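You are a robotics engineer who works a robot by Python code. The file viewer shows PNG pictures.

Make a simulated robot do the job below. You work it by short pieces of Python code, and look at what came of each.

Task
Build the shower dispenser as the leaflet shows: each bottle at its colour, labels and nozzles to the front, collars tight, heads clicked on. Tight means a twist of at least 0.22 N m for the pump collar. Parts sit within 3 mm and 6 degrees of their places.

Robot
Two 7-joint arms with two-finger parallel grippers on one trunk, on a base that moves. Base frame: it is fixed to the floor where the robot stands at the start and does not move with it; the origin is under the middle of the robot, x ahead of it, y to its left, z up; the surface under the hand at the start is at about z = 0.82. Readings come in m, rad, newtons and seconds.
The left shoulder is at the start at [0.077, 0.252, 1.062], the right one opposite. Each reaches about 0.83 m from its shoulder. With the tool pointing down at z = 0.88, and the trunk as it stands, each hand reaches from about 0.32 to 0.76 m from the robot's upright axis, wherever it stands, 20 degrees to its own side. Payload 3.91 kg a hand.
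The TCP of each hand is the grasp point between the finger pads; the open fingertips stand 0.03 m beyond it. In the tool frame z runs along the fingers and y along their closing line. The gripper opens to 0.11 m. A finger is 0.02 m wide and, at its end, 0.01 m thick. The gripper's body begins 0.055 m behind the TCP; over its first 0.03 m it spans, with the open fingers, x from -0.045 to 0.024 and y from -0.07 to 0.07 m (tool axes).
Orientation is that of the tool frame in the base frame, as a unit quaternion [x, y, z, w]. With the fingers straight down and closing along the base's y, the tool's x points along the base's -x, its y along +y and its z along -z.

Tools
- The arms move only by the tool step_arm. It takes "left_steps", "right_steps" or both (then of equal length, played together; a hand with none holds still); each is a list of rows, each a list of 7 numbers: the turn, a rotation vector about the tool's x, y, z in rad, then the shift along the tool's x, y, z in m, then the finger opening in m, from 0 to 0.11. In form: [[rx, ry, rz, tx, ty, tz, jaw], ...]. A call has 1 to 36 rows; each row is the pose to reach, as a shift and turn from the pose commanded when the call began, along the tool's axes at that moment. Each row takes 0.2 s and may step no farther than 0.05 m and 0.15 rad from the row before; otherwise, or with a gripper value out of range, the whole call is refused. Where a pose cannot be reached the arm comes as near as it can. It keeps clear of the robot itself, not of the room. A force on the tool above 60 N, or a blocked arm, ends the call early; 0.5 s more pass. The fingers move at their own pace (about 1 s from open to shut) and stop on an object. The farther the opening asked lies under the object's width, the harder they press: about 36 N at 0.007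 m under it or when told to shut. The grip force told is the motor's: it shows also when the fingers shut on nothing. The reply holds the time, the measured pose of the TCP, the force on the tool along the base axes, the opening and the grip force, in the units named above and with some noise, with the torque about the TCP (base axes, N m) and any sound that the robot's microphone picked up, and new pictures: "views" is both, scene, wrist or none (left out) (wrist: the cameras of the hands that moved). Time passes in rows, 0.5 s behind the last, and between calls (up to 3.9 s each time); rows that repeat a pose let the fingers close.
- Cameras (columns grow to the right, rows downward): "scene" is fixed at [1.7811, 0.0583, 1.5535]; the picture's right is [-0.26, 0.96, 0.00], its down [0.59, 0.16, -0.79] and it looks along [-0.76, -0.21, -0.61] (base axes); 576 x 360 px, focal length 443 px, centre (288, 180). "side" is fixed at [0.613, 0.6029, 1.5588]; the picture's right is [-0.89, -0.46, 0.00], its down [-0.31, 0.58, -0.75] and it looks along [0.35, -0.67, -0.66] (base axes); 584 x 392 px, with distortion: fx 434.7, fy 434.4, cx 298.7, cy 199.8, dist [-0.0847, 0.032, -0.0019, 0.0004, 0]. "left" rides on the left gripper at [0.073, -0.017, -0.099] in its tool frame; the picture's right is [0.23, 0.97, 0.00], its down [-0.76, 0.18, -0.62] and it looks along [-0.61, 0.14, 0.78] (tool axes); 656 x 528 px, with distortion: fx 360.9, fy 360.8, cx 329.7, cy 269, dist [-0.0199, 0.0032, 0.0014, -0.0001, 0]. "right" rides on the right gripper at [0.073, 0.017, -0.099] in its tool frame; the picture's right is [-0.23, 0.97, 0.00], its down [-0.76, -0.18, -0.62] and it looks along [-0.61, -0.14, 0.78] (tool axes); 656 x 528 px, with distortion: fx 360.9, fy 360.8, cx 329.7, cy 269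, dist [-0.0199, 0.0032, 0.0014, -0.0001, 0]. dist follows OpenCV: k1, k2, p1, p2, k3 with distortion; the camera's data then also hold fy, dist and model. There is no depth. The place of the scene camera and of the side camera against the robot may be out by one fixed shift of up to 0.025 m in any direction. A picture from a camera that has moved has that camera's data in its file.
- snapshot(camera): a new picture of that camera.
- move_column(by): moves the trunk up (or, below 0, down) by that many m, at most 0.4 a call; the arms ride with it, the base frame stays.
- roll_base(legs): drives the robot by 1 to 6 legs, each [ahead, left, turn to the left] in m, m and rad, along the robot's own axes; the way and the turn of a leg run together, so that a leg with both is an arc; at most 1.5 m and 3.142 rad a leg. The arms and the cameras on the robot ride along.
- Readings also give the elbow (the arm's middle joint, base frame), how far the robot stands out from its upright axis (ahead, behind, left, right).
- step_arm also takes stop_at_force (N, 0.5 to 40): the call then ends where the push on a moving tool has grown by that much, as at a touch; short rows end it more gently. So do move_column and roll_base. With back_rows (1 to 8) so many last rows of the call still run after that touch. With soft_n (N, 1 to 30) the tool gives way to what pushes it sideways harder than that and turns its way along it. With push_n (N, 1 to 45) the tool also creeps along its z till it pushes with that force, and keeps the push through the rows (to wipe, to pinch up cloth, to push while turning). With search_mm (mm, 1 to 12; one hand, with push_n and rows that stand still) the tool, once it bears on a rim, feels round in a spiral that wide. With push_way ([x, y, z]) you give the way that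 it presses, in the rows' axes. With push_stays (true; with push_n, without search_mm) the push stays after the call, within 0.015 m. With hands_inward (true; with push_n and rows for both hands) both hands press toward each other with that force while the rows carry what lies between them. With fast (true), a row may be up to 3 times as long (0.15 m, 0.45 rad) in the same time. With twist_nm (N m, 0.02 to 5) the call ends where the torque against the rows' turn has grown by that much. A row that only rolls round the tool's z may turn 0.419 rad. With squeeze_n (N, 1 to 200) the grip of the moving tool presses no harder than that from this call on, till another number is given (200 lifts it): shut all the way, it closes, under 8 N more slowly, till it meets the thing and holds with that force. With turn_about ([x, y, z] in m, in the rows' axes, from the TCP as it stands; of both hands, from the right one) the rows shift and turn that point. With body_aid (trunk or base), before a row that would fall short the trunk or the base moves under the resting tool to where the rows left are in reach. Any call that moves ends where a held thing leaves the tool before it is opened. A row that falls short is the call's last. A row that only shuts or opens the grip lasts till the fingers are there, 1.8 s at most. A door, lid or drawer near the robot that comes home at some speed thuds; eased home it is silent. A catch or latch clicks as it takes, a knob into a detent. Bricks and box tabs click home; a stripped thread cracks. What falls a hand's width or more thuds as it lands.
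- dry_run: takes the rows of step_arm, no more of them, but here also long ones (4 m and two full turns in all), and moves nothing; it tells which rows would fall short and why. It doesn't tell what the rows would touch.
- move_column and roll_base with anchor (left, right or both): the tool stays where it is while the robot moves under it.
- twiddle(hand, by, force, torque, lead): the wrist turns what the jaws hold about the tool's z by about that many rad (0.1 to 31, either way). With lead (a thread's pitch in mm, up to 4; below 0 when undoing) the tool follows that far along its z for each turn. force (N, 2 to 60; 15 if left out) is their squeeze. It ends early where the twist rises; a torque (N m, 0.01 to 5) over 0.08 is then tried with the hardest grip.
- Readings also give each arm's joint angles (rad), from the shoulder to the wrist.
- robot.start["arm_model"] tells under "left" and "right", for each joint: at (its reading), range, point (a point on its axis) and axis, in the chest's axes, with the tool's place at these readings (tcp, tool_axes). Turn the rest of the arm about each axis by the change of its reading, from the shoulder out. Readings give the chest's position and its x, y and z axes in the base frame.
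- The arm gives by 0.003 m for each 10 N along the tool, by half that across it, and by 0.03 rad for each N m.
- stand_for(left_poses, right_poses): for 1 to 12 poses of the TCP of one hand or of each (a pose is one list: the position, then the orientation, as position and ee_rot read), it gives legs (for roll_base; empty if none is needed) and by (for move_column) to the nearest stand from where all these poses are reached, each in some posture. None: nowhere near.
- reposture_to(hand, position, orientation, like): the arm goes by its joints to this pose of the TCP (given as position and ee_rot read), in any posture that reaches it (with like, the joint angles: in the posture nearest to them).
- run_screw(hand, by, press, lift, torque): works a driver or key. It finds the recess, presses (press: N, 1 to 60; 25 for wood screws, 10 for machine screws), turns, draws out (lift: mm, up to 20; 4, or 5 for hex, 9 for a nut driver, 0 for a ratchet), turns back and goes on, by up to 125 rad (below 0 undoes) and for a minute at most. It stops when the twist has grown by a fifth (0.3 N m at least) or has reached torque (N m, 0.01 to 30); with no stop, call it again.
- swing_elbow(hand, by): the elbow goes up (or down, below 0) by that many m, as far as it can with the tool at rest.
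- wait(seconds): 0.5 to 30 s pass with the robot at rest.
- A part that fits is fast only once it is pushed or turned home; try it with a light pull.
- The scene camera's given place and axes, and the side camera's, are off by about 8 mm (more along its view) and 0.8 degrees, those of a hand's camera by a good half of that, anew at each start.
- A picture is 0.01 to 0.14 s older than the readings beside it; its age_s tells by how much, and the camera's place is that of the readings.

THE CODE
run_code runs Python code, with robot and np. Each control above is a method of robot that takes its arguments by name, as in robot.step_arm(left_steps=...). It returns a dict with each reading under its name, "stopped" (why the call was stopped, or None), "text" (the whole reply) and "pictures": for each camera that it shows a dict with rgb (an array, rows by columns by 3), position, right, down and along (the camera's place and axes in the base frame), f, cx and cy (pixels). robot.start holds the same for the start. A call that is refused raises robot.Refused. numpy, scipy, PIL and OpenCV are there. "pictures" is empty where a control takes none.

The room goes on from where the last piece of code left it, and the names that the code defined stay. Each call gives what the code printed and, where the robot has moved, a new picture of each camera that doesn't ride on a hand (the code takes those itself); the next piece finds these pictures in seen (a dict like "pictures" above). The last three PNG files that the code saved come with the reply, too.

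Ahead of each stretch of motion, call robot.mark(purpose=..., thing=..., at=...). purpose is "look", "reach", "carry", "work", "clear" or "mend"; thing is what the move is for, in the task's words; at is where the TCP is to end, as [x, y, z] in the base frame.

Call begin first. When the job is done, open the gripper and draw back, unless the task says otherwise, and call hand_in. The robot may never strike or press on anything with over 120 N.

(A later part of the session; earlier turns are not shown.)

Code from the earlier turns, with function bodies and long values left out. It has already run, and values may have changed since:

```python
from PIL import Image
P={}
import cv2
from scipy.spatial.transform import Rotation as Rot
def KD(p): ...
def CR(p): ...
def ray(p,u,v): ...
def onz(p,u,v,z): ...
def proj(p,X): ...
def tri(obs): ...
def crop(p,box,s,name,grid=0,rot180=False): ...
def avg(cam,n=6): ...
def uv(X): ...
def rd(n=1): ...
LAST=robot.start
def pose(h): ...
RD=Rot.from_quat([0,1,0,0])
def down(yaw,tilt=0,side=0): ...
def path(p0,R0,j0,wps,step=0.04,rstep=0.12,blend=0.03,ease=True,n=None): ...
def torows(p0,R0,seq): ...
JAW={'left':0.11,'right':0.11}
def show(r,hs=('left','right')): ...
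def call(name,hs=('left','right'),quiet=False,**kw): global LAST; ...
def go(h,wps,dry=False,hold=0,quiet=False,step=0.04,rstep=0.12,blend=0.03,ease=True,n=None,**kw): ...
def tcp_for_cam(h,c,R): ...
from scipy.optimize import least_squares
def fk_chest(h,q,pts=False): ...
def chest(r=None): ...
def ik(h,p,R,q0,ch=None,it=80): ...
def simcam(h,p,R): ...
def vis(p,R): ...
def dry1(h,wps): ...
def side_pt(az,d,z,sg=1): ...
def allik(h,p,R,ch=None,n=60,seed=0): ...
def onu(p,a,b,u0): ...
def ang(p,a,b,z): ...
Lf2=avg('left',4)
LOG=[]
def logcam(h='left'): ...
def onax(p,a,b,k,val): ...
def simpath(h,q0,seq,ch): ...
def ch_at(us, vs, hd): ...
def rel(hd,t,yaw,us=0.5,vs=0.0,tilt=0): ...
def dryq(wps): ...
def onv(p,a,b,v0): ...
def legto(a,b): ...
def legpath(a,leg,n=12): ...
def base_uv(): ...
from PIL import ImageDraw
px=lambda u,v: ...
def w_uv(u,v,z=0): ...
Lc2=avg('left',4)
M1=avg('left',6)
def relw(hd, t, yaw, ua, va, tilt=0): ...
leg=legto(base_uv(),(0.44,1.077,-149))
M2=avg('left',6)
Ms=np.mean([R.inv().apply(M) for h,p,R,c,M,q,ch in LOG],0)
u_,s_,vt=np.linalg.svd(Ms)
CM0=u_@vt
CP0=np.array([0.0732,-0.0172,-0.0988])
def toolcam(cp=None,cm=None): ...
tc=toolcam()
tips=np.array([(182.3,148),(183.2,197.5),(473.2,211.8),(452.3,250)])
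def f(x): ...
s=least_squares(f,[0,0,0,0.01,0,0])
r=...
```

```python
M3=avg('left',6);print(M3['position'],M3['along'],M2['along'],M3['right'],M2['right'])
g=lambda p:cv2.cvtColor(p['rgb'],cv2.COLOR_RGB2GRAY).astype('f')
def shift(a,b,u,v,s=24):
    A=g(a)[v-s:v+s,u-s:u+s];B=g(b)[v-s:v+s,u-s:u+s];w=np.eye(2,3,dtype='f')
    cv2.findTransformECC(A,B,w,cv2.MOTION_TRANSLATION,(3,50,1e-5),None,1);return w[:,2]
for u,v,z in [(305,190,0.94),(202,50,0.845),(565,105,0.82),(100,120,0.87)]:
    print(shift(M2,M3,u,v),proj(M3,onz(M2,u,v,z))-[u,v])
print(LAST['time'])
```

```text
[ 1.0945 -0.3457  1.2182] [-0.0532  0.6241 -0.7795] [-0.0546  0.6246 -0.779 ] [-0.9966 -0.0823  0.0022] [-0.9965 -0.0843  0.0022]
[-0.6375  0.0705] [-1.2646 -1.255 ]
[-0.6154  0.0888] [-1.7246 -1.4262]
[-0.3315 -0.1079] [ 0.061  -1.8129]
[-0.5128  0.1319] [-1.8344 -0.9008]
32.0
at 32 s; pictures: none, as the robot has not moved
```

```python
from scipy.ndimage import map_coordinates,gaussian_filter
Ms=np.mean([R.inv().apply(M) for h,p,R,c,M,q,ch in LOG[-2:]],0);print(Ms,[R.inv().apply(c-p) for h,p,R,c,M,q,ch in LOG[-2:]])
u_,s_,vt=np.linalg.svd(np.mean([R.inv().apply(M) for h,p,R,c,M,q,ch in LOG[-2:]+LOG[:1]],0));CM0=u_@vt;print(CM0)
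CP0=np.array([0.073,-0.017,-0.099])
s=least_squares(f,[0,0,0,0.01,0,0]);print(s.x,s.fun)
CAL=np.r_[s.x[:3],s.x[4],0,s.x[5]]
def toolpose(p):
    M=CR(p);u_,s_,vt=np.linalg.svd(M);M=u_@vt
    R=Rot.from_matrix(M.T@CM0);return np.array(p['position'])-R.apply(CP0),R
def cal(p,C=None):
    C=CAL if C is None else C
    raw=p.get('raw',p);t,R=toolpose(raw);c=dict(raw);c['raw']=raw
    c['position']=t+R.apply(CP0+C[:3]);c['right'],c['down'],c['along']=R.apply(CM0@Rot.from_rotvec(C[3:6]).as_matrix());c['tcp']=t;c['R']=R;return c
def look(n=4):
    ps=[robot.snapshot(camera='left')['pictures']['left'] for i in range(n)]
    p=dict(ps[-1]);p['rgb']=np.clip(np.mean([q['rgb'].astype(float) for q in ps],0)+.5,0,255).astype(np.uint8)
    d=np.ptp([q['position'] for q in ps],axis=0).max()
    if d>2e-4: print('camera still moving',[q['position'] for q in ps])
    return cal(p)
def pose(h):
    if h=='left': return toolpose(robot.snapshot(camera='left')['pictures']['left'])
    return np.array(LAST[h+'_position'],float),Rot.from_quat(LAST[h+'_ee_rot'])
def topview(c,ctr,half=0.04,res=0.0001,yaw=0,name=None,circles=(),pts=()):
    n=int(2*half/res);a=(np.arange(n)-n/2+.5)*res;A,B=np.meshgrid(a,-a);cs,sn=np.cos(np.radians(yaw)),np.sin(np.radians(yaw))
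    X=np.stack([ctr[0]+A*cs-B*sn,ctr[1]+A*sn+B*cs,np.full_like(A,ctr[2])],-1)
    K,D=KD(c);Xc=(X-c['position'])@CR(c).T;x=Xc[...,0]/Xc[...,2];y=Xc[...,1]/Xc[...,2];r2=x*x+y*y;fr=1+D[0]*r2+D[1]*r2*r2
    xd=x*fr+2*D[2]*x*y+D[3]*(r2+2*x*x);yd=y*fr+D[2]*(r2+2*y*y)+2*D[3]*x*y
    im=Image.fromarray(cv2.remap(c['rgb'],(xd*K[0,0]+K[0,2]).astype('f'),(yd*K[1,1]+K[1,2]).astype('f'),cv2.INTER_CUBIC));d=ImageDraw.Draw(im)
    stp=0.005 if half<0.035 else 0.01
    for k in np.arange(-int(half/stp),int(half/stp)+1):
        X_=n/2+k*stp/res;d.line([X_,0,X_,8],fill='red');d.text((X_+2,8),'%d'%round(k*stp*1000),fill='red');d.line([0,n-X_,8,n-X_],fill='red');d.text((10,n-X_-5),'%d'%round(k*stp*1000),fill='red')
        for l in np.arange(-int(half/stp),int(half/stp)+1): Y_=n/2+l*stp/res;d.ellipse([X_-1,Y_-1,X_+1,Y_+1],fill='red')
    def tp(P_):
        e=np.array(P_[:2])-ctr[:2];return n/2+(e[0]*cs+e[1]*sn)/res,n/2-(-e[0]*sn+e[1]*cs)/res
    for C,r in circles:
        X_,Y_=tp(C);d.ellipse([X_-r/res,Y_-r/res,X_+r/res,Y_+r/res],outline='cyan')
    for P_ in pts:
        X_,Y_=tp(P_);d.ellipse([X_-1.5,Y_-1.5,X_+1.5,Y_+1.5],fill='magenta')
    if name: im.save(name)
    return im
def fitc(c,ctr,r,sign,w=0.0015,chan=None,arc=None,fixr=False,n=72,it=3,minq=0.3):
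    # horizontal circle at height ctr[2]; sign=+1: brighter outside
    I=c['rgb'].astype(float)@(np.array(chan,float) if chan is not None else np.ones(3)/3);I=gaussian_filter(I,0.5)
    ctr=np.array(ctr,float);th=np.linspace(0,2*np.pi,n,endpoint=False) if arc is None else np.radians(np.linspace(arc[0],arc[1],n))
    for k in range(it):
        rr=np.linspace(r-w,r+w,41);E=[];Wt=[]
        X=ctr+np.stack([np.outer(np.cos(th),rr),np.outer(np.sin(th),rr),np.zeros((len(th),41))],-1)
        p_=proj(c,X.reshape(-1,3));v=map_coordinates(I,[p_[:,1],p_[:,0]],order=3,mode='nearest').reshape(len(th),41)
        G_=np.gradient(v,axis=1)*(sign if sign else 1);G_=G_ if sign else abs(G_)
        for i in range(len(th)):
            j=G_[i].argmax()
            if 0<j<40:
                dn=G_[i,j-1]-2*G_[i,j]+G_[i,j+1];dj=0.5*(G_[i,j-1]-G_[i,j+1])/dn if dn<0 else 0
                q=rr[j]+dj*(rr[1]-rr[0]);E.append(ctr[:2]+q*np.array([np.cos(th[i]),np.sin(th[i])]));Wt.append(G_[i,j])
        E=np.array(E);Wt=np.array(Wt);E=E[Wt>minq*np.median(Wt)]
        s=least_squares(lambda x:(np.linalg.norm(E-x[:2],axis=1)-(r if fixr else x[2]))*1000,[*ctr[:2],r],loss='cauchy',f_scale=0.2,x_scale=0.001)
        ctr[:2]=s.x[:2];r=r if fixr else s.x[2];w=max(w*0.7,0.0009)
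    return ctr,r,float(np.median(abs(s.fun))),E
def tile(ims,name,cols=None):
    cols=cols or len(ims);w=max(i.width for i in ims);h=max(i.height for i in ims);rows=-(-len(ims)//cols)
    o=Image.new('RGB',(w*cols,h*rows))
    for k,i in enumerate(ims): o.paste(i,((k%cols)*w,(k//cols)*h))
    o.save(name)
M3=cal(M3);M1=cal(M1);Lc2=cal(Lc2)
yb,e=tri([(M3,304.5,192.5),(Lc2,615.5,245)]);print(yb,e,uv(yb))
for n,o in {'body1':[(M3,256.5,246.5),(M1,423.5,288),(Lc2,552,267)],'col2':[(M3,93.7,130.6),(M1,301,121),(Lc2,462.5,66.5)],'matcorner':[(M3,247,273),(M1,321,283),(Lc2,392,257)],'pistC':[(M3,371,103.5),(M1,537.5,199.5),(Lc2,648.5,198)],'headC':[(M3,199,48.5),(M1,429,96),(Lc2,584,71)]}.items(): print(n,*tri(o))
tile([topview(M3,yb,0.05,0.00015),topview(Lc2,yb,0.05,0.00015)],'a.png')
```

```text
[[ 0.2276  0.9737  0.0012]
 [-0.7618  0.1788 -0.6226]
 [-0.6065  0.1407  0.7825]] [array([ 0.0712, -0.0186, -0.0987]), array([ 0.0714, -0.0189, -0.0995])]
[[ 0.2266  0.974  -0.0001]
 [-0.7616  0.1771 -0.6233]
 [-0.6071  0.1413  0.782 ]]
[-0.008   0.0008  0.0052  0.0096  0.0047  0.0019] [ 0.0451  0.3521 -0.0593 -0.3658  0.1521 -0.3634 -0.1513  0.3728  0.1994  0.0836]
[ 1.1029 -0.2012  0.9417] [0.0019, 0.0019] [0.6249 0.4324]
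body1 [ 1.1417 -0.1521  0.9554] [0.0008, 0.0005, 0.0014]
col2 [ 1.3056 -0.2122  0.8679] [0.0019, 0.0005, 0.0023]
matcorner [ 1.181  -0.0082  0.8219] [0.0005, 0.0012, 0.0017]
pistC [ 1.049  -0.2573  0.8702] [0.002, 0.0011, 0.0022]
headC [ 1.2049 -0.2833  0.8418] [0.0013, 0.0003, 0.0016]
at 32 s; pictures: a.png
```

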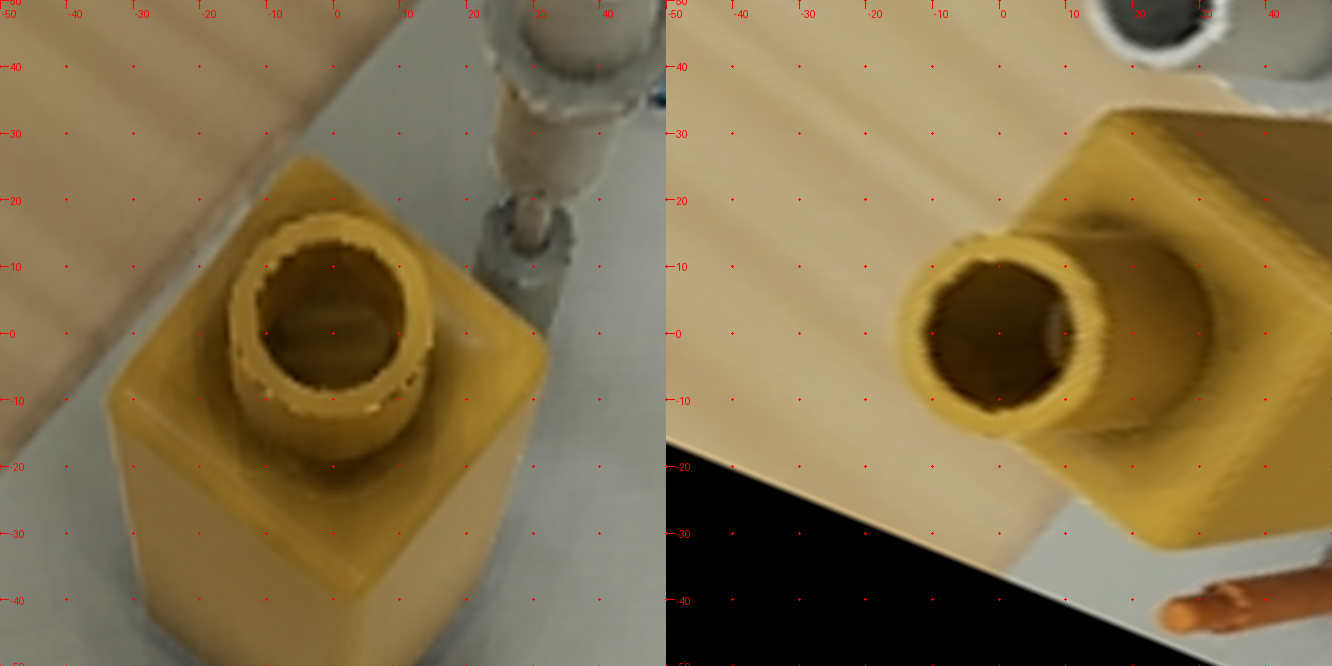

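```python
def fkw(h,r):
    cp,cR=chest(r);u_,s_,vt=np.linalg.svd(cR);cR=u_@vt;p,R=fk_chest(h,r[h+'_joint angles']);u_,s_,vt=np.linalg.svd(R);return cR@p+cp,Rot.from_matrix(cR@u_@vt)
for h,p,R,c,M,q,ch in LOG:
    pf,Rf=fk_chest(h,q);pf=ch[1]@pf+ch[0];Rf=Rot.from_matrix(ch[1]@Rf)
    t,Rc=toolpose({'position':c,'right':M[0],'down':M[1],'along':M[2]})
    print('read-fk',(R.inv().apply(p-pf)*1000).round(1),((Rf.inv()*R).as_rotvec()*1000).round(1),' cam-fk',(R.inv().apply(t-pf)*1000).round(1),((Rf.inv()*Rc).as_rotvec()*1000).round(1))
```

```text
read-fk [ 1.3  0.3 -0.7] [ 2.9  3.1 -2.5]  cam-fk [0.1 1.2 0.3] [-0.1  1.9 -0.4]
read-fk [-1.5 -1.5  1.2] [ 2.1  1.6 -0.8]  cam-fk [ 0.3 -0.3  0.4] [ 0.2 -1.9 -2.5]
read-fk [-0.   0.4 -0. ] [ 2.4  0.9 -1.7]  cam-fk [ 1.5 -1.6  2. ] [ 1.1 -0.9 -1.3]
read-fk [ 0.1 -0.1 -0.6] [-0.1 -1.7 -1.6]  cam-fk [ 0.2 -1.4 -0.9] [ 0.6 -1.4 -0.9]
read-fk [ 1.4 -0.7  0.1] [-0.4 -0.9  0.1]  cam-fk [ 1.1 -3.2  0.1] [ 0.9 -1.1 -2.9]
read-fk [ 1.5 -0.5  0. ] [-0.9 -0.9 -0.2]  cam-fk [-0.3 -2.2  0.4] [ 0.5 -0.3 -1.2]
read-fk [ 1.2 -0.3  0.9] [-1.  -0.9 -0.3]  cam-fk [-0.3 -2.3  0.5] [ 0.6 -0.3 -1.3]
at 32 s; pictures: none, as the robot has not moved
```

```python
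def fuse(raw,r):
    t1,R1=toolpose(raw);t2=np.array(r['left_position']);R2=Rot.from_quat(r['left_ee_rot']);t3,R3=fkw('left',r)
    return (t1+t2+t3)/3,Rot.concatenate([R1,R2,R3]).mean()
def cal(p,C=None):
    C=CAL if C is None else C
    c=dict(p);t,R=c['tcp'],c['R']
    c['position']=t+R.apply(CP0+C[:3]);c['right'],c['down'],c['along']=R.apply(CM0@Rot.from_rotvec(C[3:6]).as_matrix());return c
PICS={}
def look(name=None,n=4):
    ps=[robot.snapshot(camera='left')['pictures']['left'] for i in range(n)]
    p=dict(ps[-1]);p['rgb']=np.clip(np.mean([q['rgb'].astype(float) for q in ps],0)+.5,0,255).astype(np.uint8)
    p['rawpose']=toolpose(p);p['tcp'],p['R']=fuse(p,LAST);p['rd']={k:v for k,v in LAST.items() if k not in('pictures','text')};p['w']=LAST['left_gripper_width']
    c=cal(p)
    if name: PICS[name]=c
    return c
def pose(h):
    if h=='left': return fuse(robot.snapshot(camera='left')['pictures']['left'],LAST)
    return np.array(LAST[h+'_position'],float),Rot.from_quat(LAST[h+'_ee_rot'])
def refuse(c,L):
    h,p,R,cc,M,q,ch=L;t1,R1=toolpose({'position':cc,'right':M[0],'down':M[1],'along':M[2]});pf,Rf=fk_chest(h,q)
    c=dict(c);c['tcp']=(t1+p+ch[1]@pf+ch[0])/3;c['R']=Rot.concatenate([R1,R,Rot.from_matrix(ch[1]@Rf)]).mean();return cal(c)
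Lc2=refuse(Lc2,LOG[2]);M1=refuse(M1,LOG[3]);M3=look('M3',6);PICS['Lc2']=Lc2;PICS['M1']=M1
for n,o in {'yb':[(M3,304,192.5),(Lc2,615.5,245)],'body1':[(M3,256.5,246.5),(M1,423.5,288),(Lc2,552,267)],'col2':[(M3,93.7,130.6),(M1,301,121),(Lc2,462.5,66.5)],'matcorner':[(M3,247,273),(M1,321,283),(Lc2,392,257)],'pistC':[(M3,371,103.5),(M1,537.5,199.5),(Lc2,648.5,198)],'headC':[(M3,199,48.5),(M1,429,96),(Lc2,584,71)]}.items(): print(n,*tri(o))
yb=fitc(M3,onz(M3,304,192.5,0.942),0.011,+1)[:3];print(yb);yb=yb[0]
tile([topview(M3,[*yb[:2],0.926],0.05,0.00015,yaw=50),topview(Lc2,[*yb[:2],0.926],0.05,0.00015,yaw=50),topview(M3,[*yb[:2],0.823],0.05,0.00015,yaw=50),topview(Lc2,[*yb[:2],0.823],0.05,0.00015,yaw=50)],'a.png',2)
```

```text
yb [ 1.1015 -0.2013  0.9426] [0.0013, 0.0013]
body1 [ 1.1402 -0.1521  0.9554] [0.0006, 0.0004, 0.0006]
col2 [ 1.3041 -0.2124  0.8677] [0.0017, 0.0004, 0.0018]
matcorner [ 1.1795 -0.008   0.8216] [0.0003, 0.0007, 0.0009]
pistC [ 1.0474 -0.2574  0.8703] [0.0018, 0.0007, 0.0014]
headC [ 1.2033 -0.2835  0.8418] [0.0012, 0.0005, 0.0013]
(array([ 1.1011, -0.1991,  0.942 ]), np.float64(0.011257196389146712), 0.09891113703710488)
at 32 s; pictures: a.png
```

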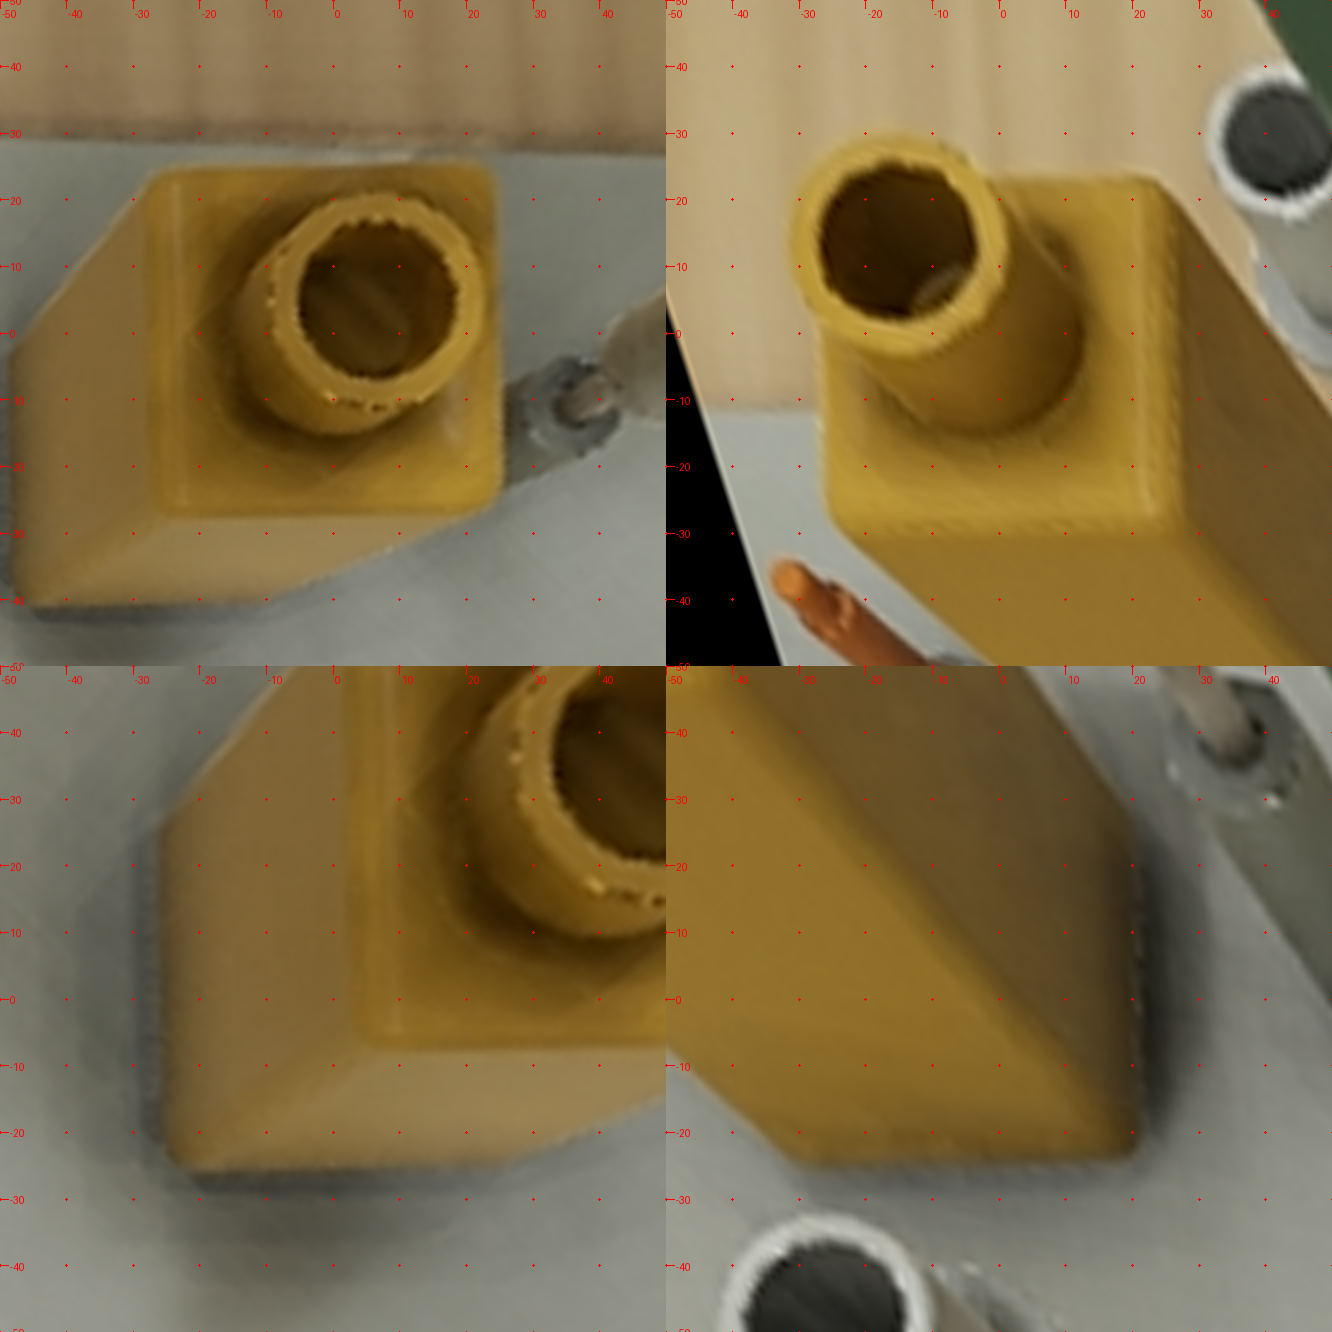

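```python
robot.mark(purpose='reach',thing='yellow bottle',at=[1.101,-0.199,0.92])
r=go('left',[([1.101,-0.199,0.985],down(51),0.08)])
print(r['left_elbow'],r['chest position'])
c=look('yb1');yb1=fitc(c,[*yb[:2],0.942],0.011,+1,w=0.003)[:3];print(yb1)
tile([Image.fromarray(c['rgb']),topview(c,[*yb1[0][:2],0.924],0.04,0.00015,yaw=51)],'a.png')
```

```text
t 33.9 stopped: None base [1.3201, 0.4371, 3.081]
  left [1.1029, -0.1998, 0.9845] ypr [51.1 -0.4  0.1] F [0.4, 0.4, 0.5] T [0.0, 0.01, 0.0] w 0.0798 g 0.0 q [0.483, 2.375, -1.173, 1.922, -0.663, 0.644, 0.244]
  + left joints allow a turn about the tool's z of [3.665, -3.665]
  + stops so far 1
[1.2525, -0.064, 1.4076] [1.2879, 0.4388, 1.1935]
(array([ 1.1028, -0.1986,  0.942 ]), np.float64(0.011217278771629058), 0.10327336381512307)
at 34 s; pictures: scene, side, a.png
```

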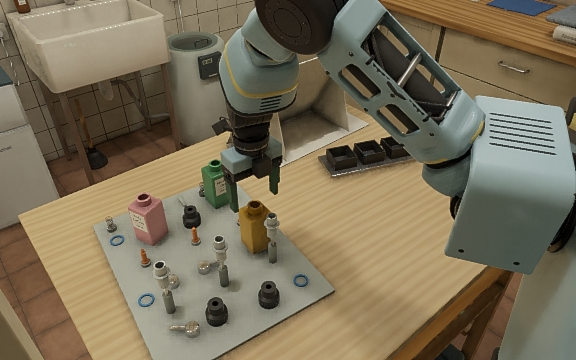

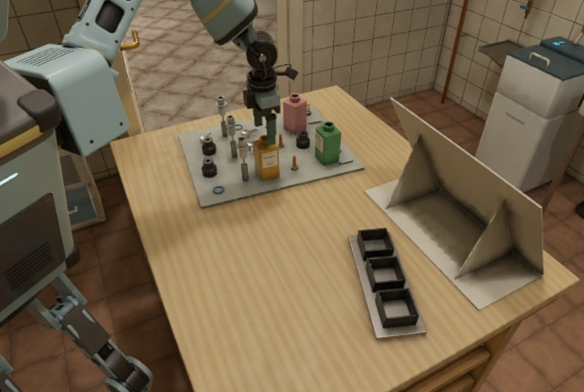

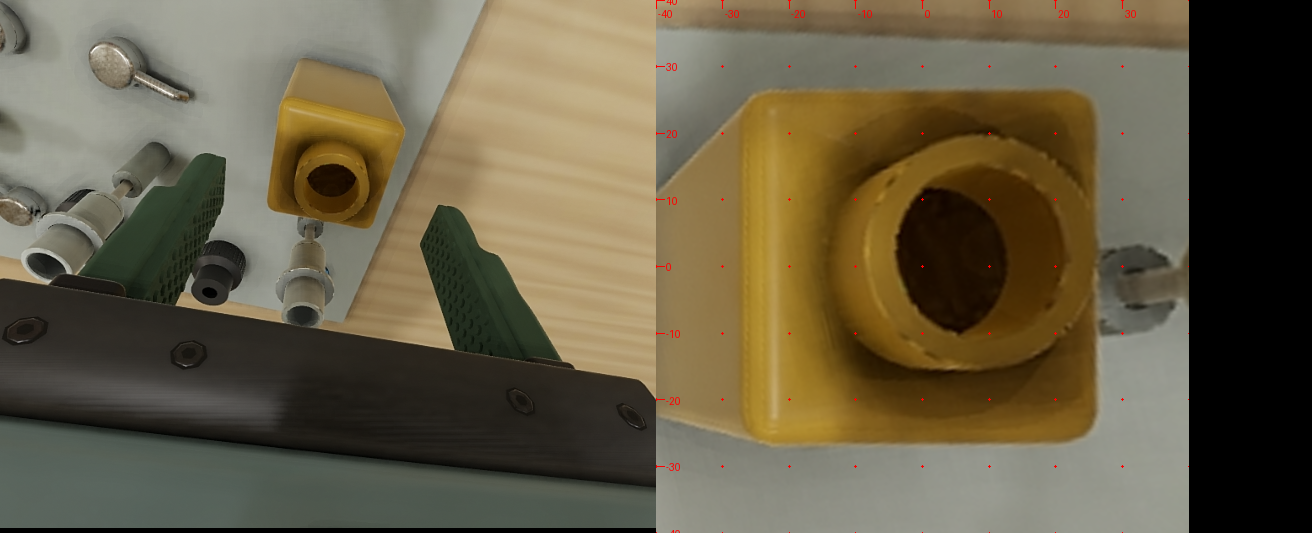

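```python
p=yb1[0]
r=go('left',[([p[0],p[1],0.92],down(51),0.07)],quiet=True)
r=go('left',[(None,None,0.0)],squeeze_n=20)
cg=look('yb2')
Lf2c=refuse(Lf2,LOG[0]);PICS['Lf2']=Lf2c
h0=w_uv(0.182,0.368,0.85)
tile([Image.fromarray(cg['rgb']),topview(Lf2c,h0,0.15,0.0005,yaw=-56),topview(M3,h0,0.15,0.0005,yaw=-56)],'a.png');print(h0)
```

```text
t 36.4 stopped: None base [1.3201, 0.4371, 3.081]
  left [1.1011, -0.1992, 0.9209] ypr [51.1  0.5 -0.2] F [0.0, 0.1, -0.4] T [-0.02, -0.02, 0.01] w 0.0535 g 17.2 q [0.37, 2.241, -1.164, 1.899, -0.719, 0.483, 0.298]
  + left_mean force [-0.03, 0.08, -0.15]
  + right_mean force [-0.13, 0.0, 0.16]
  + left joints allow a turn about the tool's z of [3.665, -4.189]
  + stops so far 1
[ 0.7024 -0.0015  0.85  ]
at 36 s; pictures: scene, side, a.png
```

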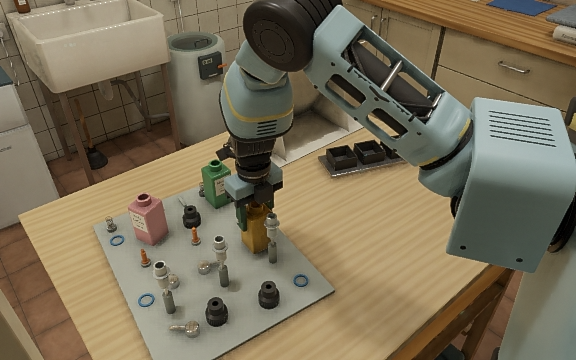

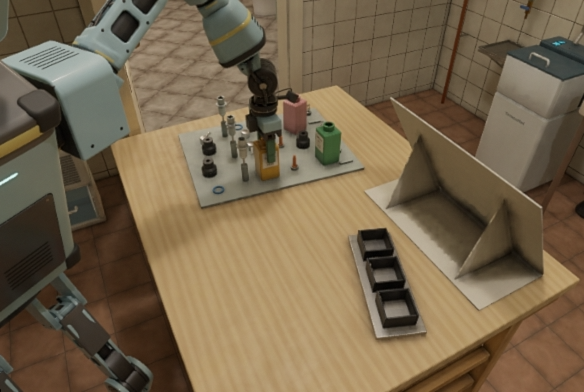

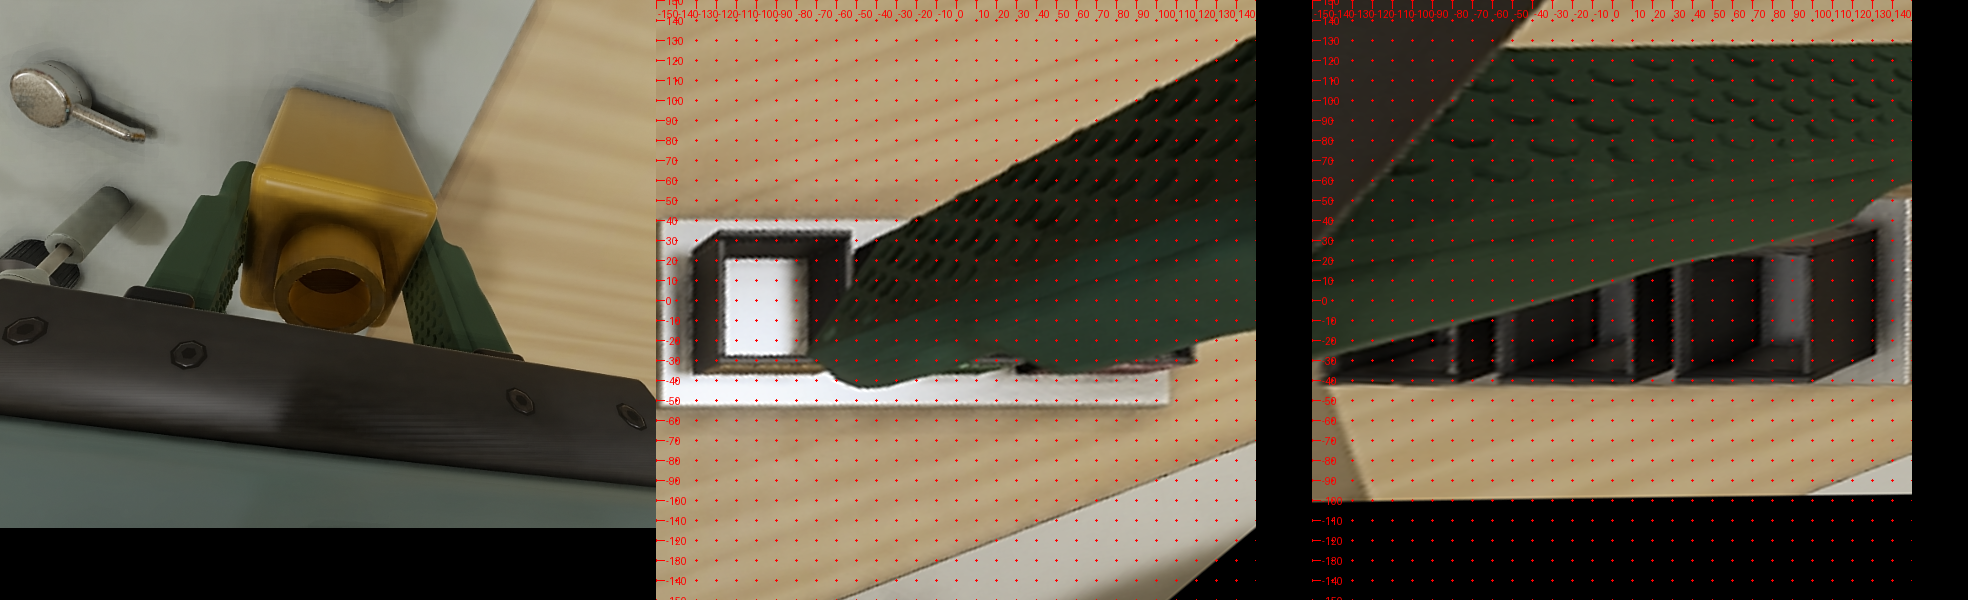

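```python
HD=-56.0
def hold_xy(a,b=0,z=0):
    c_,s_=np.cos(np.radians(HD)),np.sin(np.radians(HD));return np.array([H0[0]+a*c_-b*s_,H0[1]+a*s_+b*c_,z])
H0=np.array([0.7024,-0.0015]);H0=hold_xy(-0.006,-0.003)[:2];PITCH=0.086
CMD=None;TRK=[]
def ypr(R): return (R*RD.inv()).as_euler('ZYX',degrees=True).round(2)
def go(h,wps,dry=False,hold=0,quiet=False,step=0.04,rstep=0.12,blend=0.03,ease=True,n=None,base=None,**kw):
    global CMD
    p0,R0=base or pose(h)
    seq=path(p0,R0,JAW[h],wps,step,rstep,blend,ease,n)
    seq+= [seq[-1]]*hold
    rows=torows(p0,R0,seq)
    if dry:
        r=robot.dry_run(**{h+'_steps':rows})
        if 'every row' not in r['text']: print(len(rows),r['text'])
        return 'every row' in r['text']
    if CMD is None: CMD=(p0,R0)
    r=call('step_arm',h,True,**{h+'_steps':rows},**kw); JAW[h]=seq[-1][2]
    CMD=(CMD[0]+CMD[1].apply(rows[-1][3:6]),CMD[1]*Rot.from_rotvec(rows[-1][:3]))
    if not quiet: rep(r,seq[-1])
    return r
def rep(r,tgt=None):
    p,R=pose('left');pf,Rf=fkw('left',r)
    print('t',r['time'],'stop:',r['stopped'],'| pose',p,ypr(R),'F',r['left_ft_force'],'T',r['left_wrist_torque'],'w',r['left_gripper_width'],'g',r['left_gripper_force'],'q',r['left_joint angles'],'elb',np.round(r['left_elbow'],2))
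    if tgt is not None: print('   err mm',((p-tgt[0])*1000).round(1),'deg',np.degrees((R*tgt[1].inv()).as_rotvec()).round(2),'| fk-cmd',((pf-CMD[0])*1000).round(1),np.degrees((Rf*CMD[1].inv()).as_rotvec()).round(2),'| read-fk',((np.array(r['left_position'])-pf)*1000).round(1),np.degrees((Rot.from_quat(r['left_ee_rot'])*Rf.inv()).as_rotvec()).round(2),'chest',r['chest position'])
    known=set(robot.start.keys())|{'stops so far','right_mean force'}
    for k,v in r.items():
        if k not in known: print('   +',k,v)
p0,R0=pose('left')
ys=hold_xy(-PITCH,0,0.985)
w=[(p0+[0,0,0.075],R0,None),([0.88,-0.07,1.0],down(90),None),(ys,down(124),None)]
if go('left',w,dry=True):
    robot.mark(purpose='carry',thing='yellow bottle',at=list(hold_xy(-PITCH,0,0.925)))
    r=go('left',w)
    c=look('ys1');print(ys)
    tile([Image.fromarray(c['rgb']),topview(c,hold_xy(-PITCH/2,0,0.8625),0.09,0.00025,yaw=HD)],'a.png')
```

```text
t 40.4 stop: None | pose [0.6494 0.0733 0.987 ] [123.81  -0.11   0.06] F [0.6, -0.3, -0.4] T [0.02, 0.0, 0.04] w 0.0535 g 17.8 q [-1.052, 2.56, 1.119, 0.763, -1.213, 1.407, 2.344] elb [0.95 0.05 1.22]
   err mm [1.  0.2 2. ] deg [ 0.06  0.11 -0.19] | fk-cmd [-0.2  1.   2.2] [ 0.11  0.12 -0.21] | read-fk [ 0.9 -1.  -0.2] [-0.06 -0.02  0.  ] chest [1.2878, 0.4388, 1.1937]
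   + left joints allow a turn about the tool's z of [5.236, -0.524]
[0.6485 0.0731 0.985 ]
at 40 s; pictures: scene, side, a.png
```

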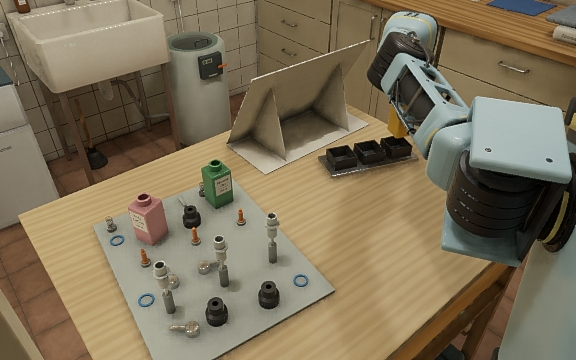

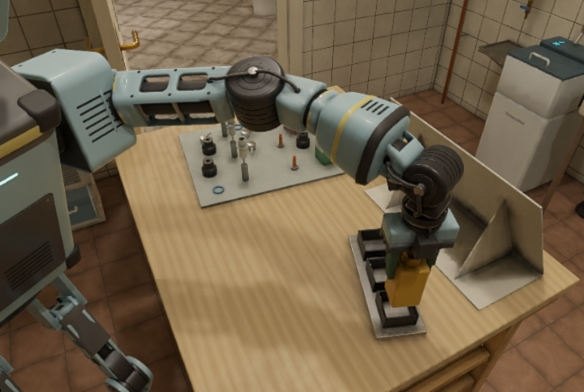

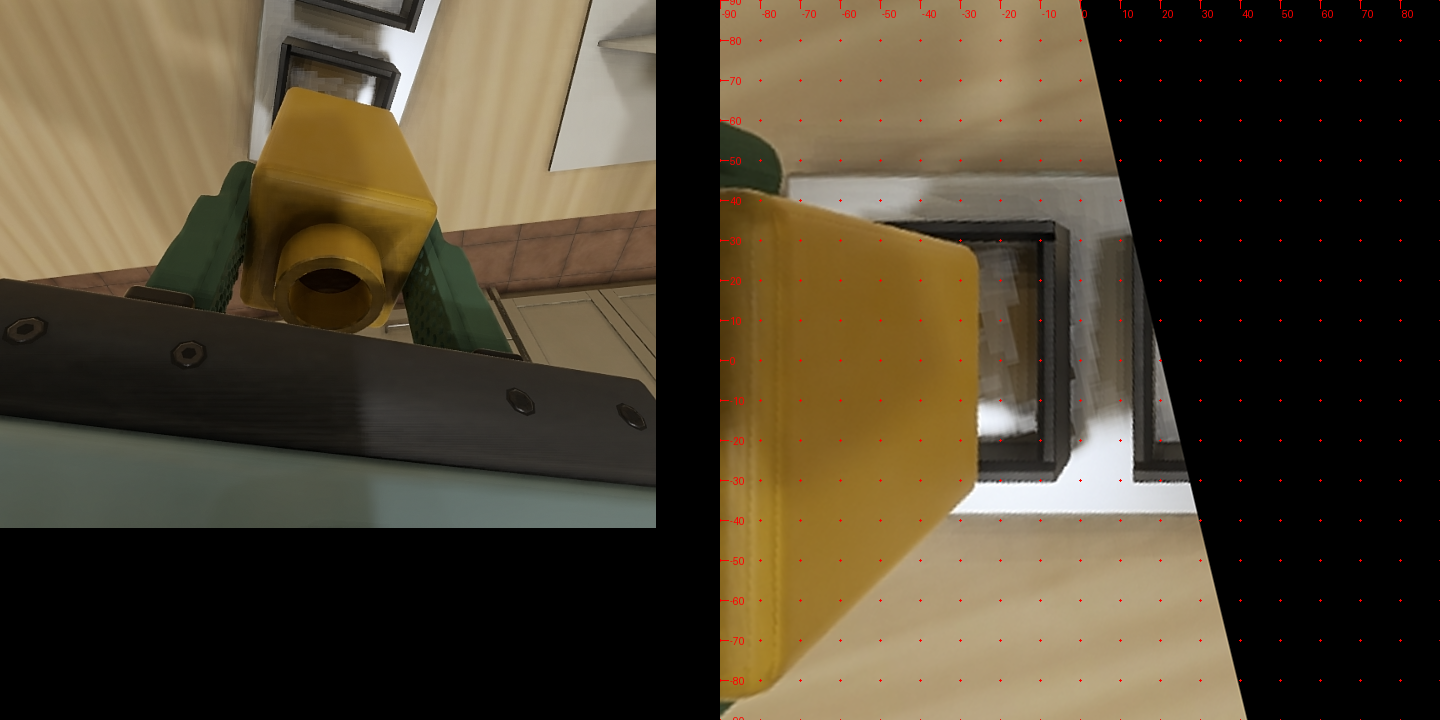

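```python
t=c['tcp']
tile([topview(c,[t[0],t[1],0.8625],0.04,0.0001,yaw=HD),topview(c,[t[0],t[1],t[2]-0.097],0.04,0.0001,yaw=HD)],'a.png')
tile([topview(cg,[*cg['tcp'][:2],cg['tcp'][2]+0.002],0.04,0.0001,yaw=51+180),topview(cg,[*cg['tcp'][:2],cg['tcp'][2]+0.021],0.04,0.0001,yaw=51+180)],'b.png')
def intool(c,X): return c['R'].inv().apply(np.array(X)-c['tcp'])
for z in [0.940,0.942,0.944]:
    print(z,[ (lambda o:(o[0],round(o[1],5),round(o[2],2)))(fitc(k,[1.102,-0.199,z],0.011,+1,w=0.002,arc=(-60,160))) for k in (M3,PICS['yb1'],cg)])
```

```text
0.94 [(array([ 1.1012, -0.198 ,  0.94  ]), np.float64(0.01131), 0.13), (array([ 1.1032, -0.1977,  0.94  ]), np.float64(0.01145), 0.12), (array([ 1.1031, -0.1961,  0.94  ]), np.float64(0.01111), 0.08)]
0.942 [(array([ 1.1011, -0.199 ,  0.942 ]), np.float64(0.01123), 0.12), (array([ 1.1027, -0.1986,  0.942 ]), np.float64(0.01128), 0.12), (array([ 1.103 , -0.1972,  0.942 ]), np.float64(0.0114), 0.17)]
0.944 [(array([ 1.1011, -0.2001,  0.944 ]), np.float64(0.01114), 0.12), (array([ 1.1023, -0.2   ,  0.944 ]), np.float64(0.01151), 0.1), (array([ 1.1022, -0.1989,  0.944 ]), np.float64(0.01109), 0.16)]
at 40 s; pictures: a.png, b.png
```

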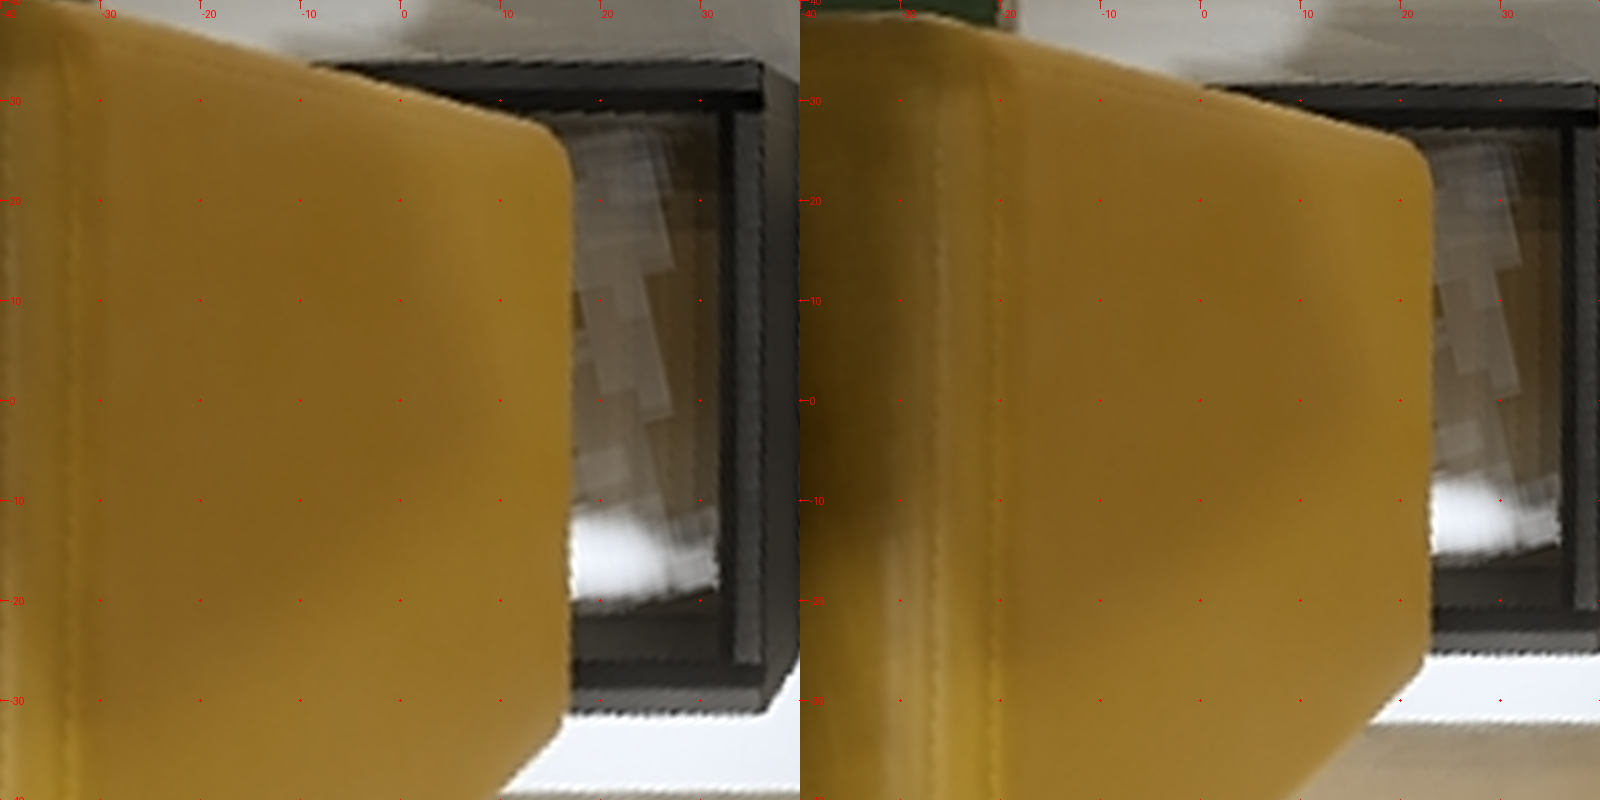

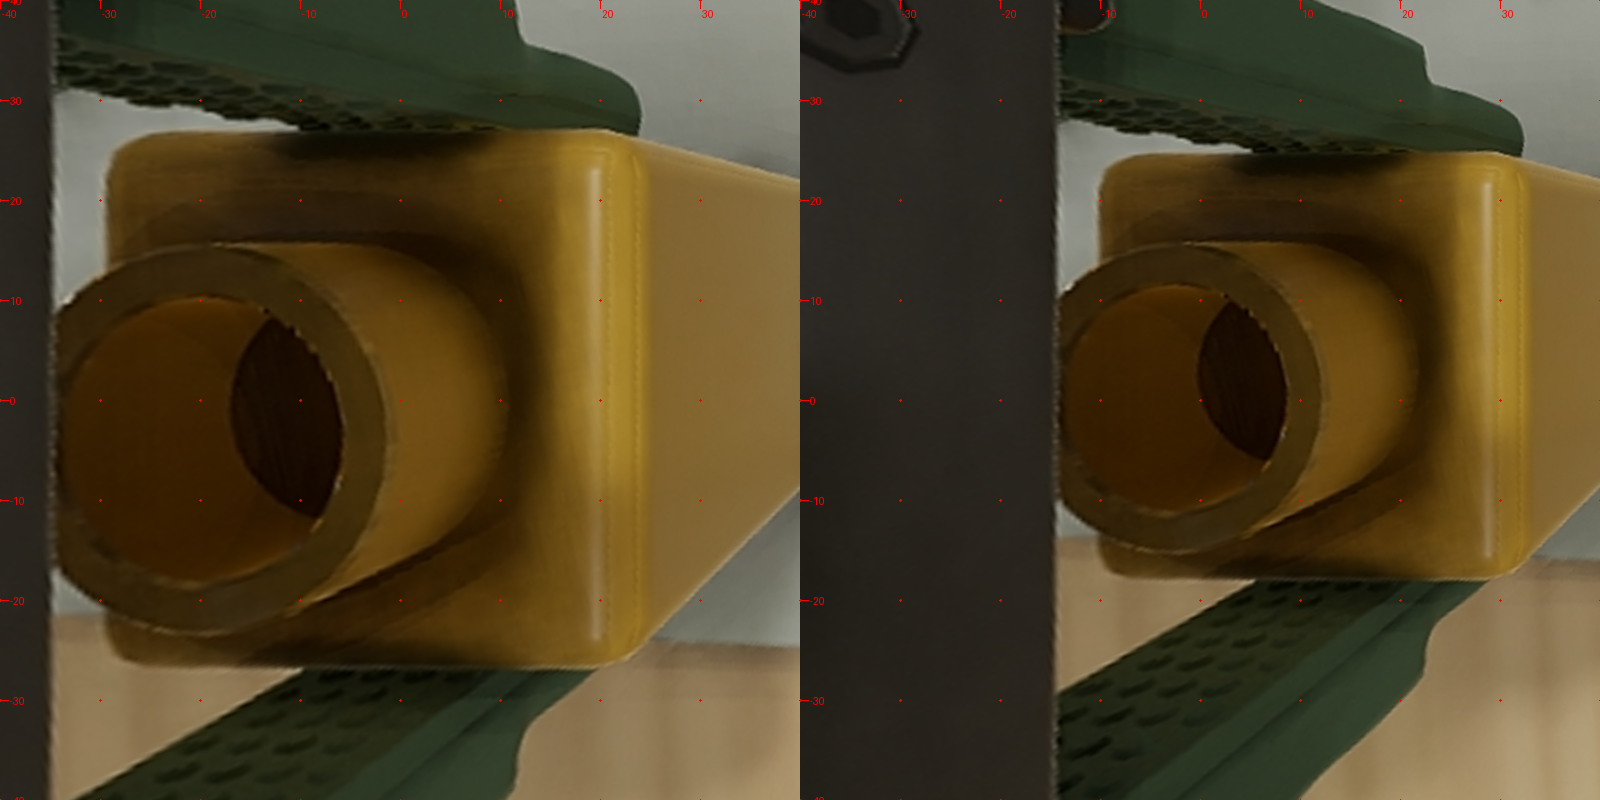

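```python
def hvec(a,b,z=0): return hold_xy(a,b,z)-hold_xy(0,0,0)
t=c['tcp'];tg=t+hvec(0.0070,0.0012)
robot.mark(purpose='carry',thing='yellow bottle',at=[tg[0],tg[1],0.923])
r=go('left',[([tg[0],tg[1],0.968],down(124),None),([tg[0],tg[1],0.917],None,None)],step=0.008,blend=0.003,stop_at_force=5)
c=look('ys2');t=c['tcp']
tile([Image.fromarray(c['rgb']),topview(c,[t[0],t[1],0.8625],0.045,0.00015,yaw=HD)],'a.png')
```

```text
t 43.8 stop: stopped in row 11 (left hand): the force on the tool changed by as much as was asked; the commanded pose now lies on the row's line, as far along as the tool got | pose [0.6537 0.0691 0.9242] [123.92  -0.39  -0.06] F [-0.4, 1.2, 0.1] T [0.11, 0.05, 0.08] w 0.0535 g 17.7 q [-1.145, 2.56, 1.079, 0.756, -1.187, 1.29, 2.33] elb [0.95 0.04 1.19]
   err mm [-0.7  1.   7.2] deg [ 0.36  0.17 -0.08] | fk-cmd [-0.5  1.7  9.6] [ 0.41  0.28 -0.3 ] | read-fk [ 0.  -1.3 -0.4] [0.06 0.13 0.06] chest [1.288, 0.4391, 1.1936]
   + left joints allow a turn about the tool's z of [5.236, -0.524]
   + stopped in row 11 (left hand) the force on the tool changed by as much as was asked; the commanded pose now lies on the row's line, as far along as the tool got
at 44 s; pictures: scene, side, a.png
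```

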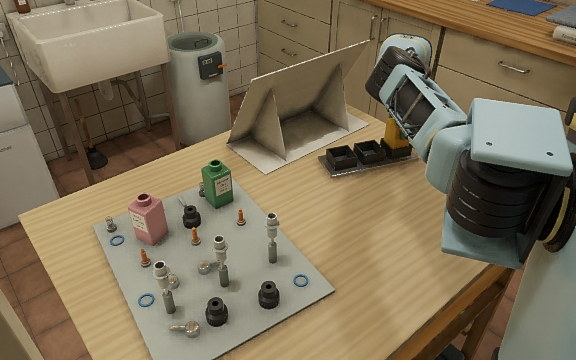

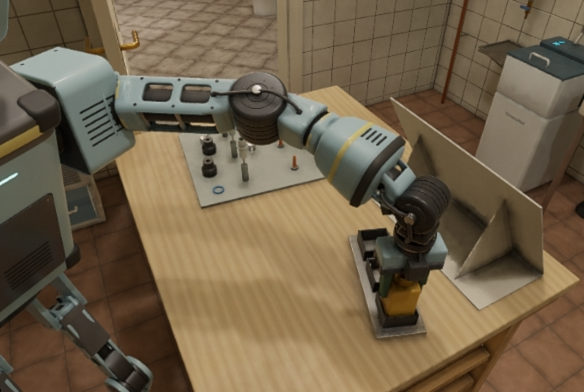

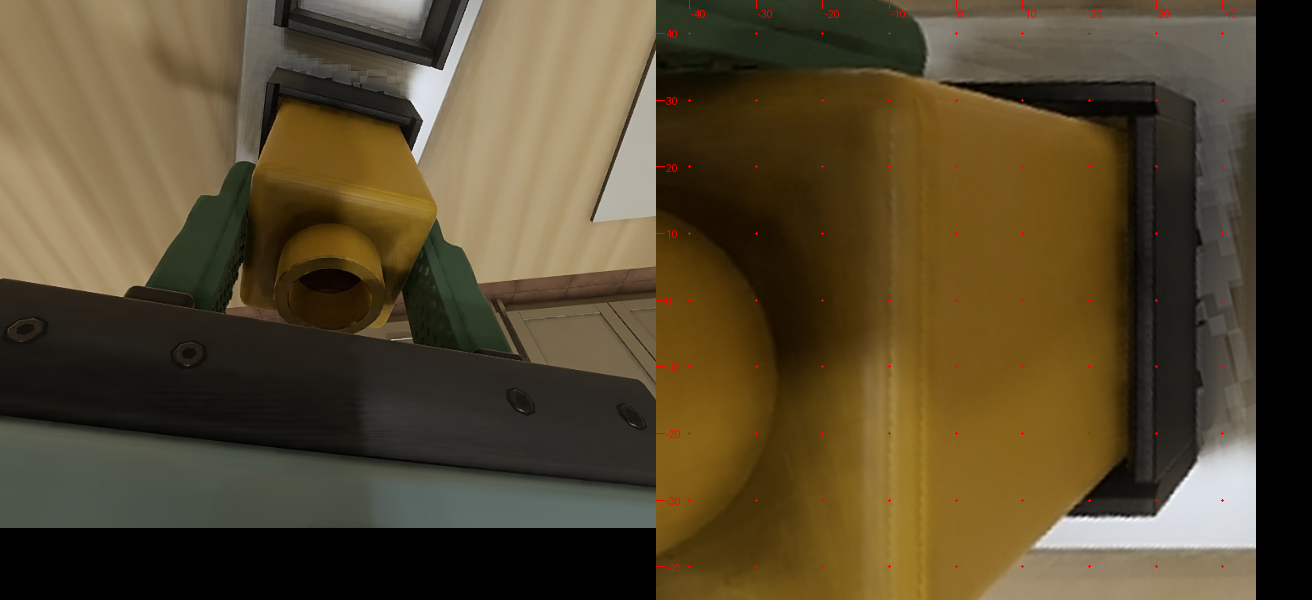

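```python
CMD=None
p0,R0=pose('left')
robot.mark(purpose='clear',thing='yellow bottle',at=list(p0+[0,0,0.08]))
r=go('left',[(None,None,0.08)],quiet=True)
gb=np.array([0.9856,-0.335,0.99])
w=[(p0+[0,0,0.09],R0,0.08),([0.86,-0.1,1.02],down(130),None),(gb,down(143),None)]
if go('left',w,dry=True):
    robot.mark(purpose='reach',thing='green bottle',at=[gb[0],gb[1],0.92])
    r=go('left',w)
    c=look('gb1');gb1=fitc(c,[*gb[:2],0.942],0.011,+1,w=0.005)[:3];print(gb1)
    tile([Image.fromarray(c['rgb']),topview(c,[*gb1[0][:2],0.9225],0.04,0.00012,yaw=143,circles=[(gb1[0],0.011)])],'a.png')
```

```text
t 48.3 stop: None | pose [ 0.9873 -0.3342  0.9911] [142.93   0.17  -0.28] F [0.3, -0.9, -0.3] T [0.01, -0.01, -0.04] w 0.0796 g 0.1 q [-0.447, 1.473, 0.918, 1.025, -1.681, 1.627, 1.93] elb [ 1.23 -0.15  1.17]
   err mm [1.7 0.8 1.1] deg [ 0.12 -0.31 -0.07] | fk-cmd [ 1.4 -0.   4.9] [-0.37 -0.42 -0.13] | read-fk [0.8 0.4 0.9] [0.01 0.04 0.02] chest [1.2883, 0.4375, 1.1951]
   + left joints allow a turn about the tool's z of [4.887, -1.047]
(array([ 0.9857, -0.3351,  0.942 ]), np.float64(0.011574670132507951), 0.09920919877083947)
at 48 s; pictures: scene, side, a.png
```

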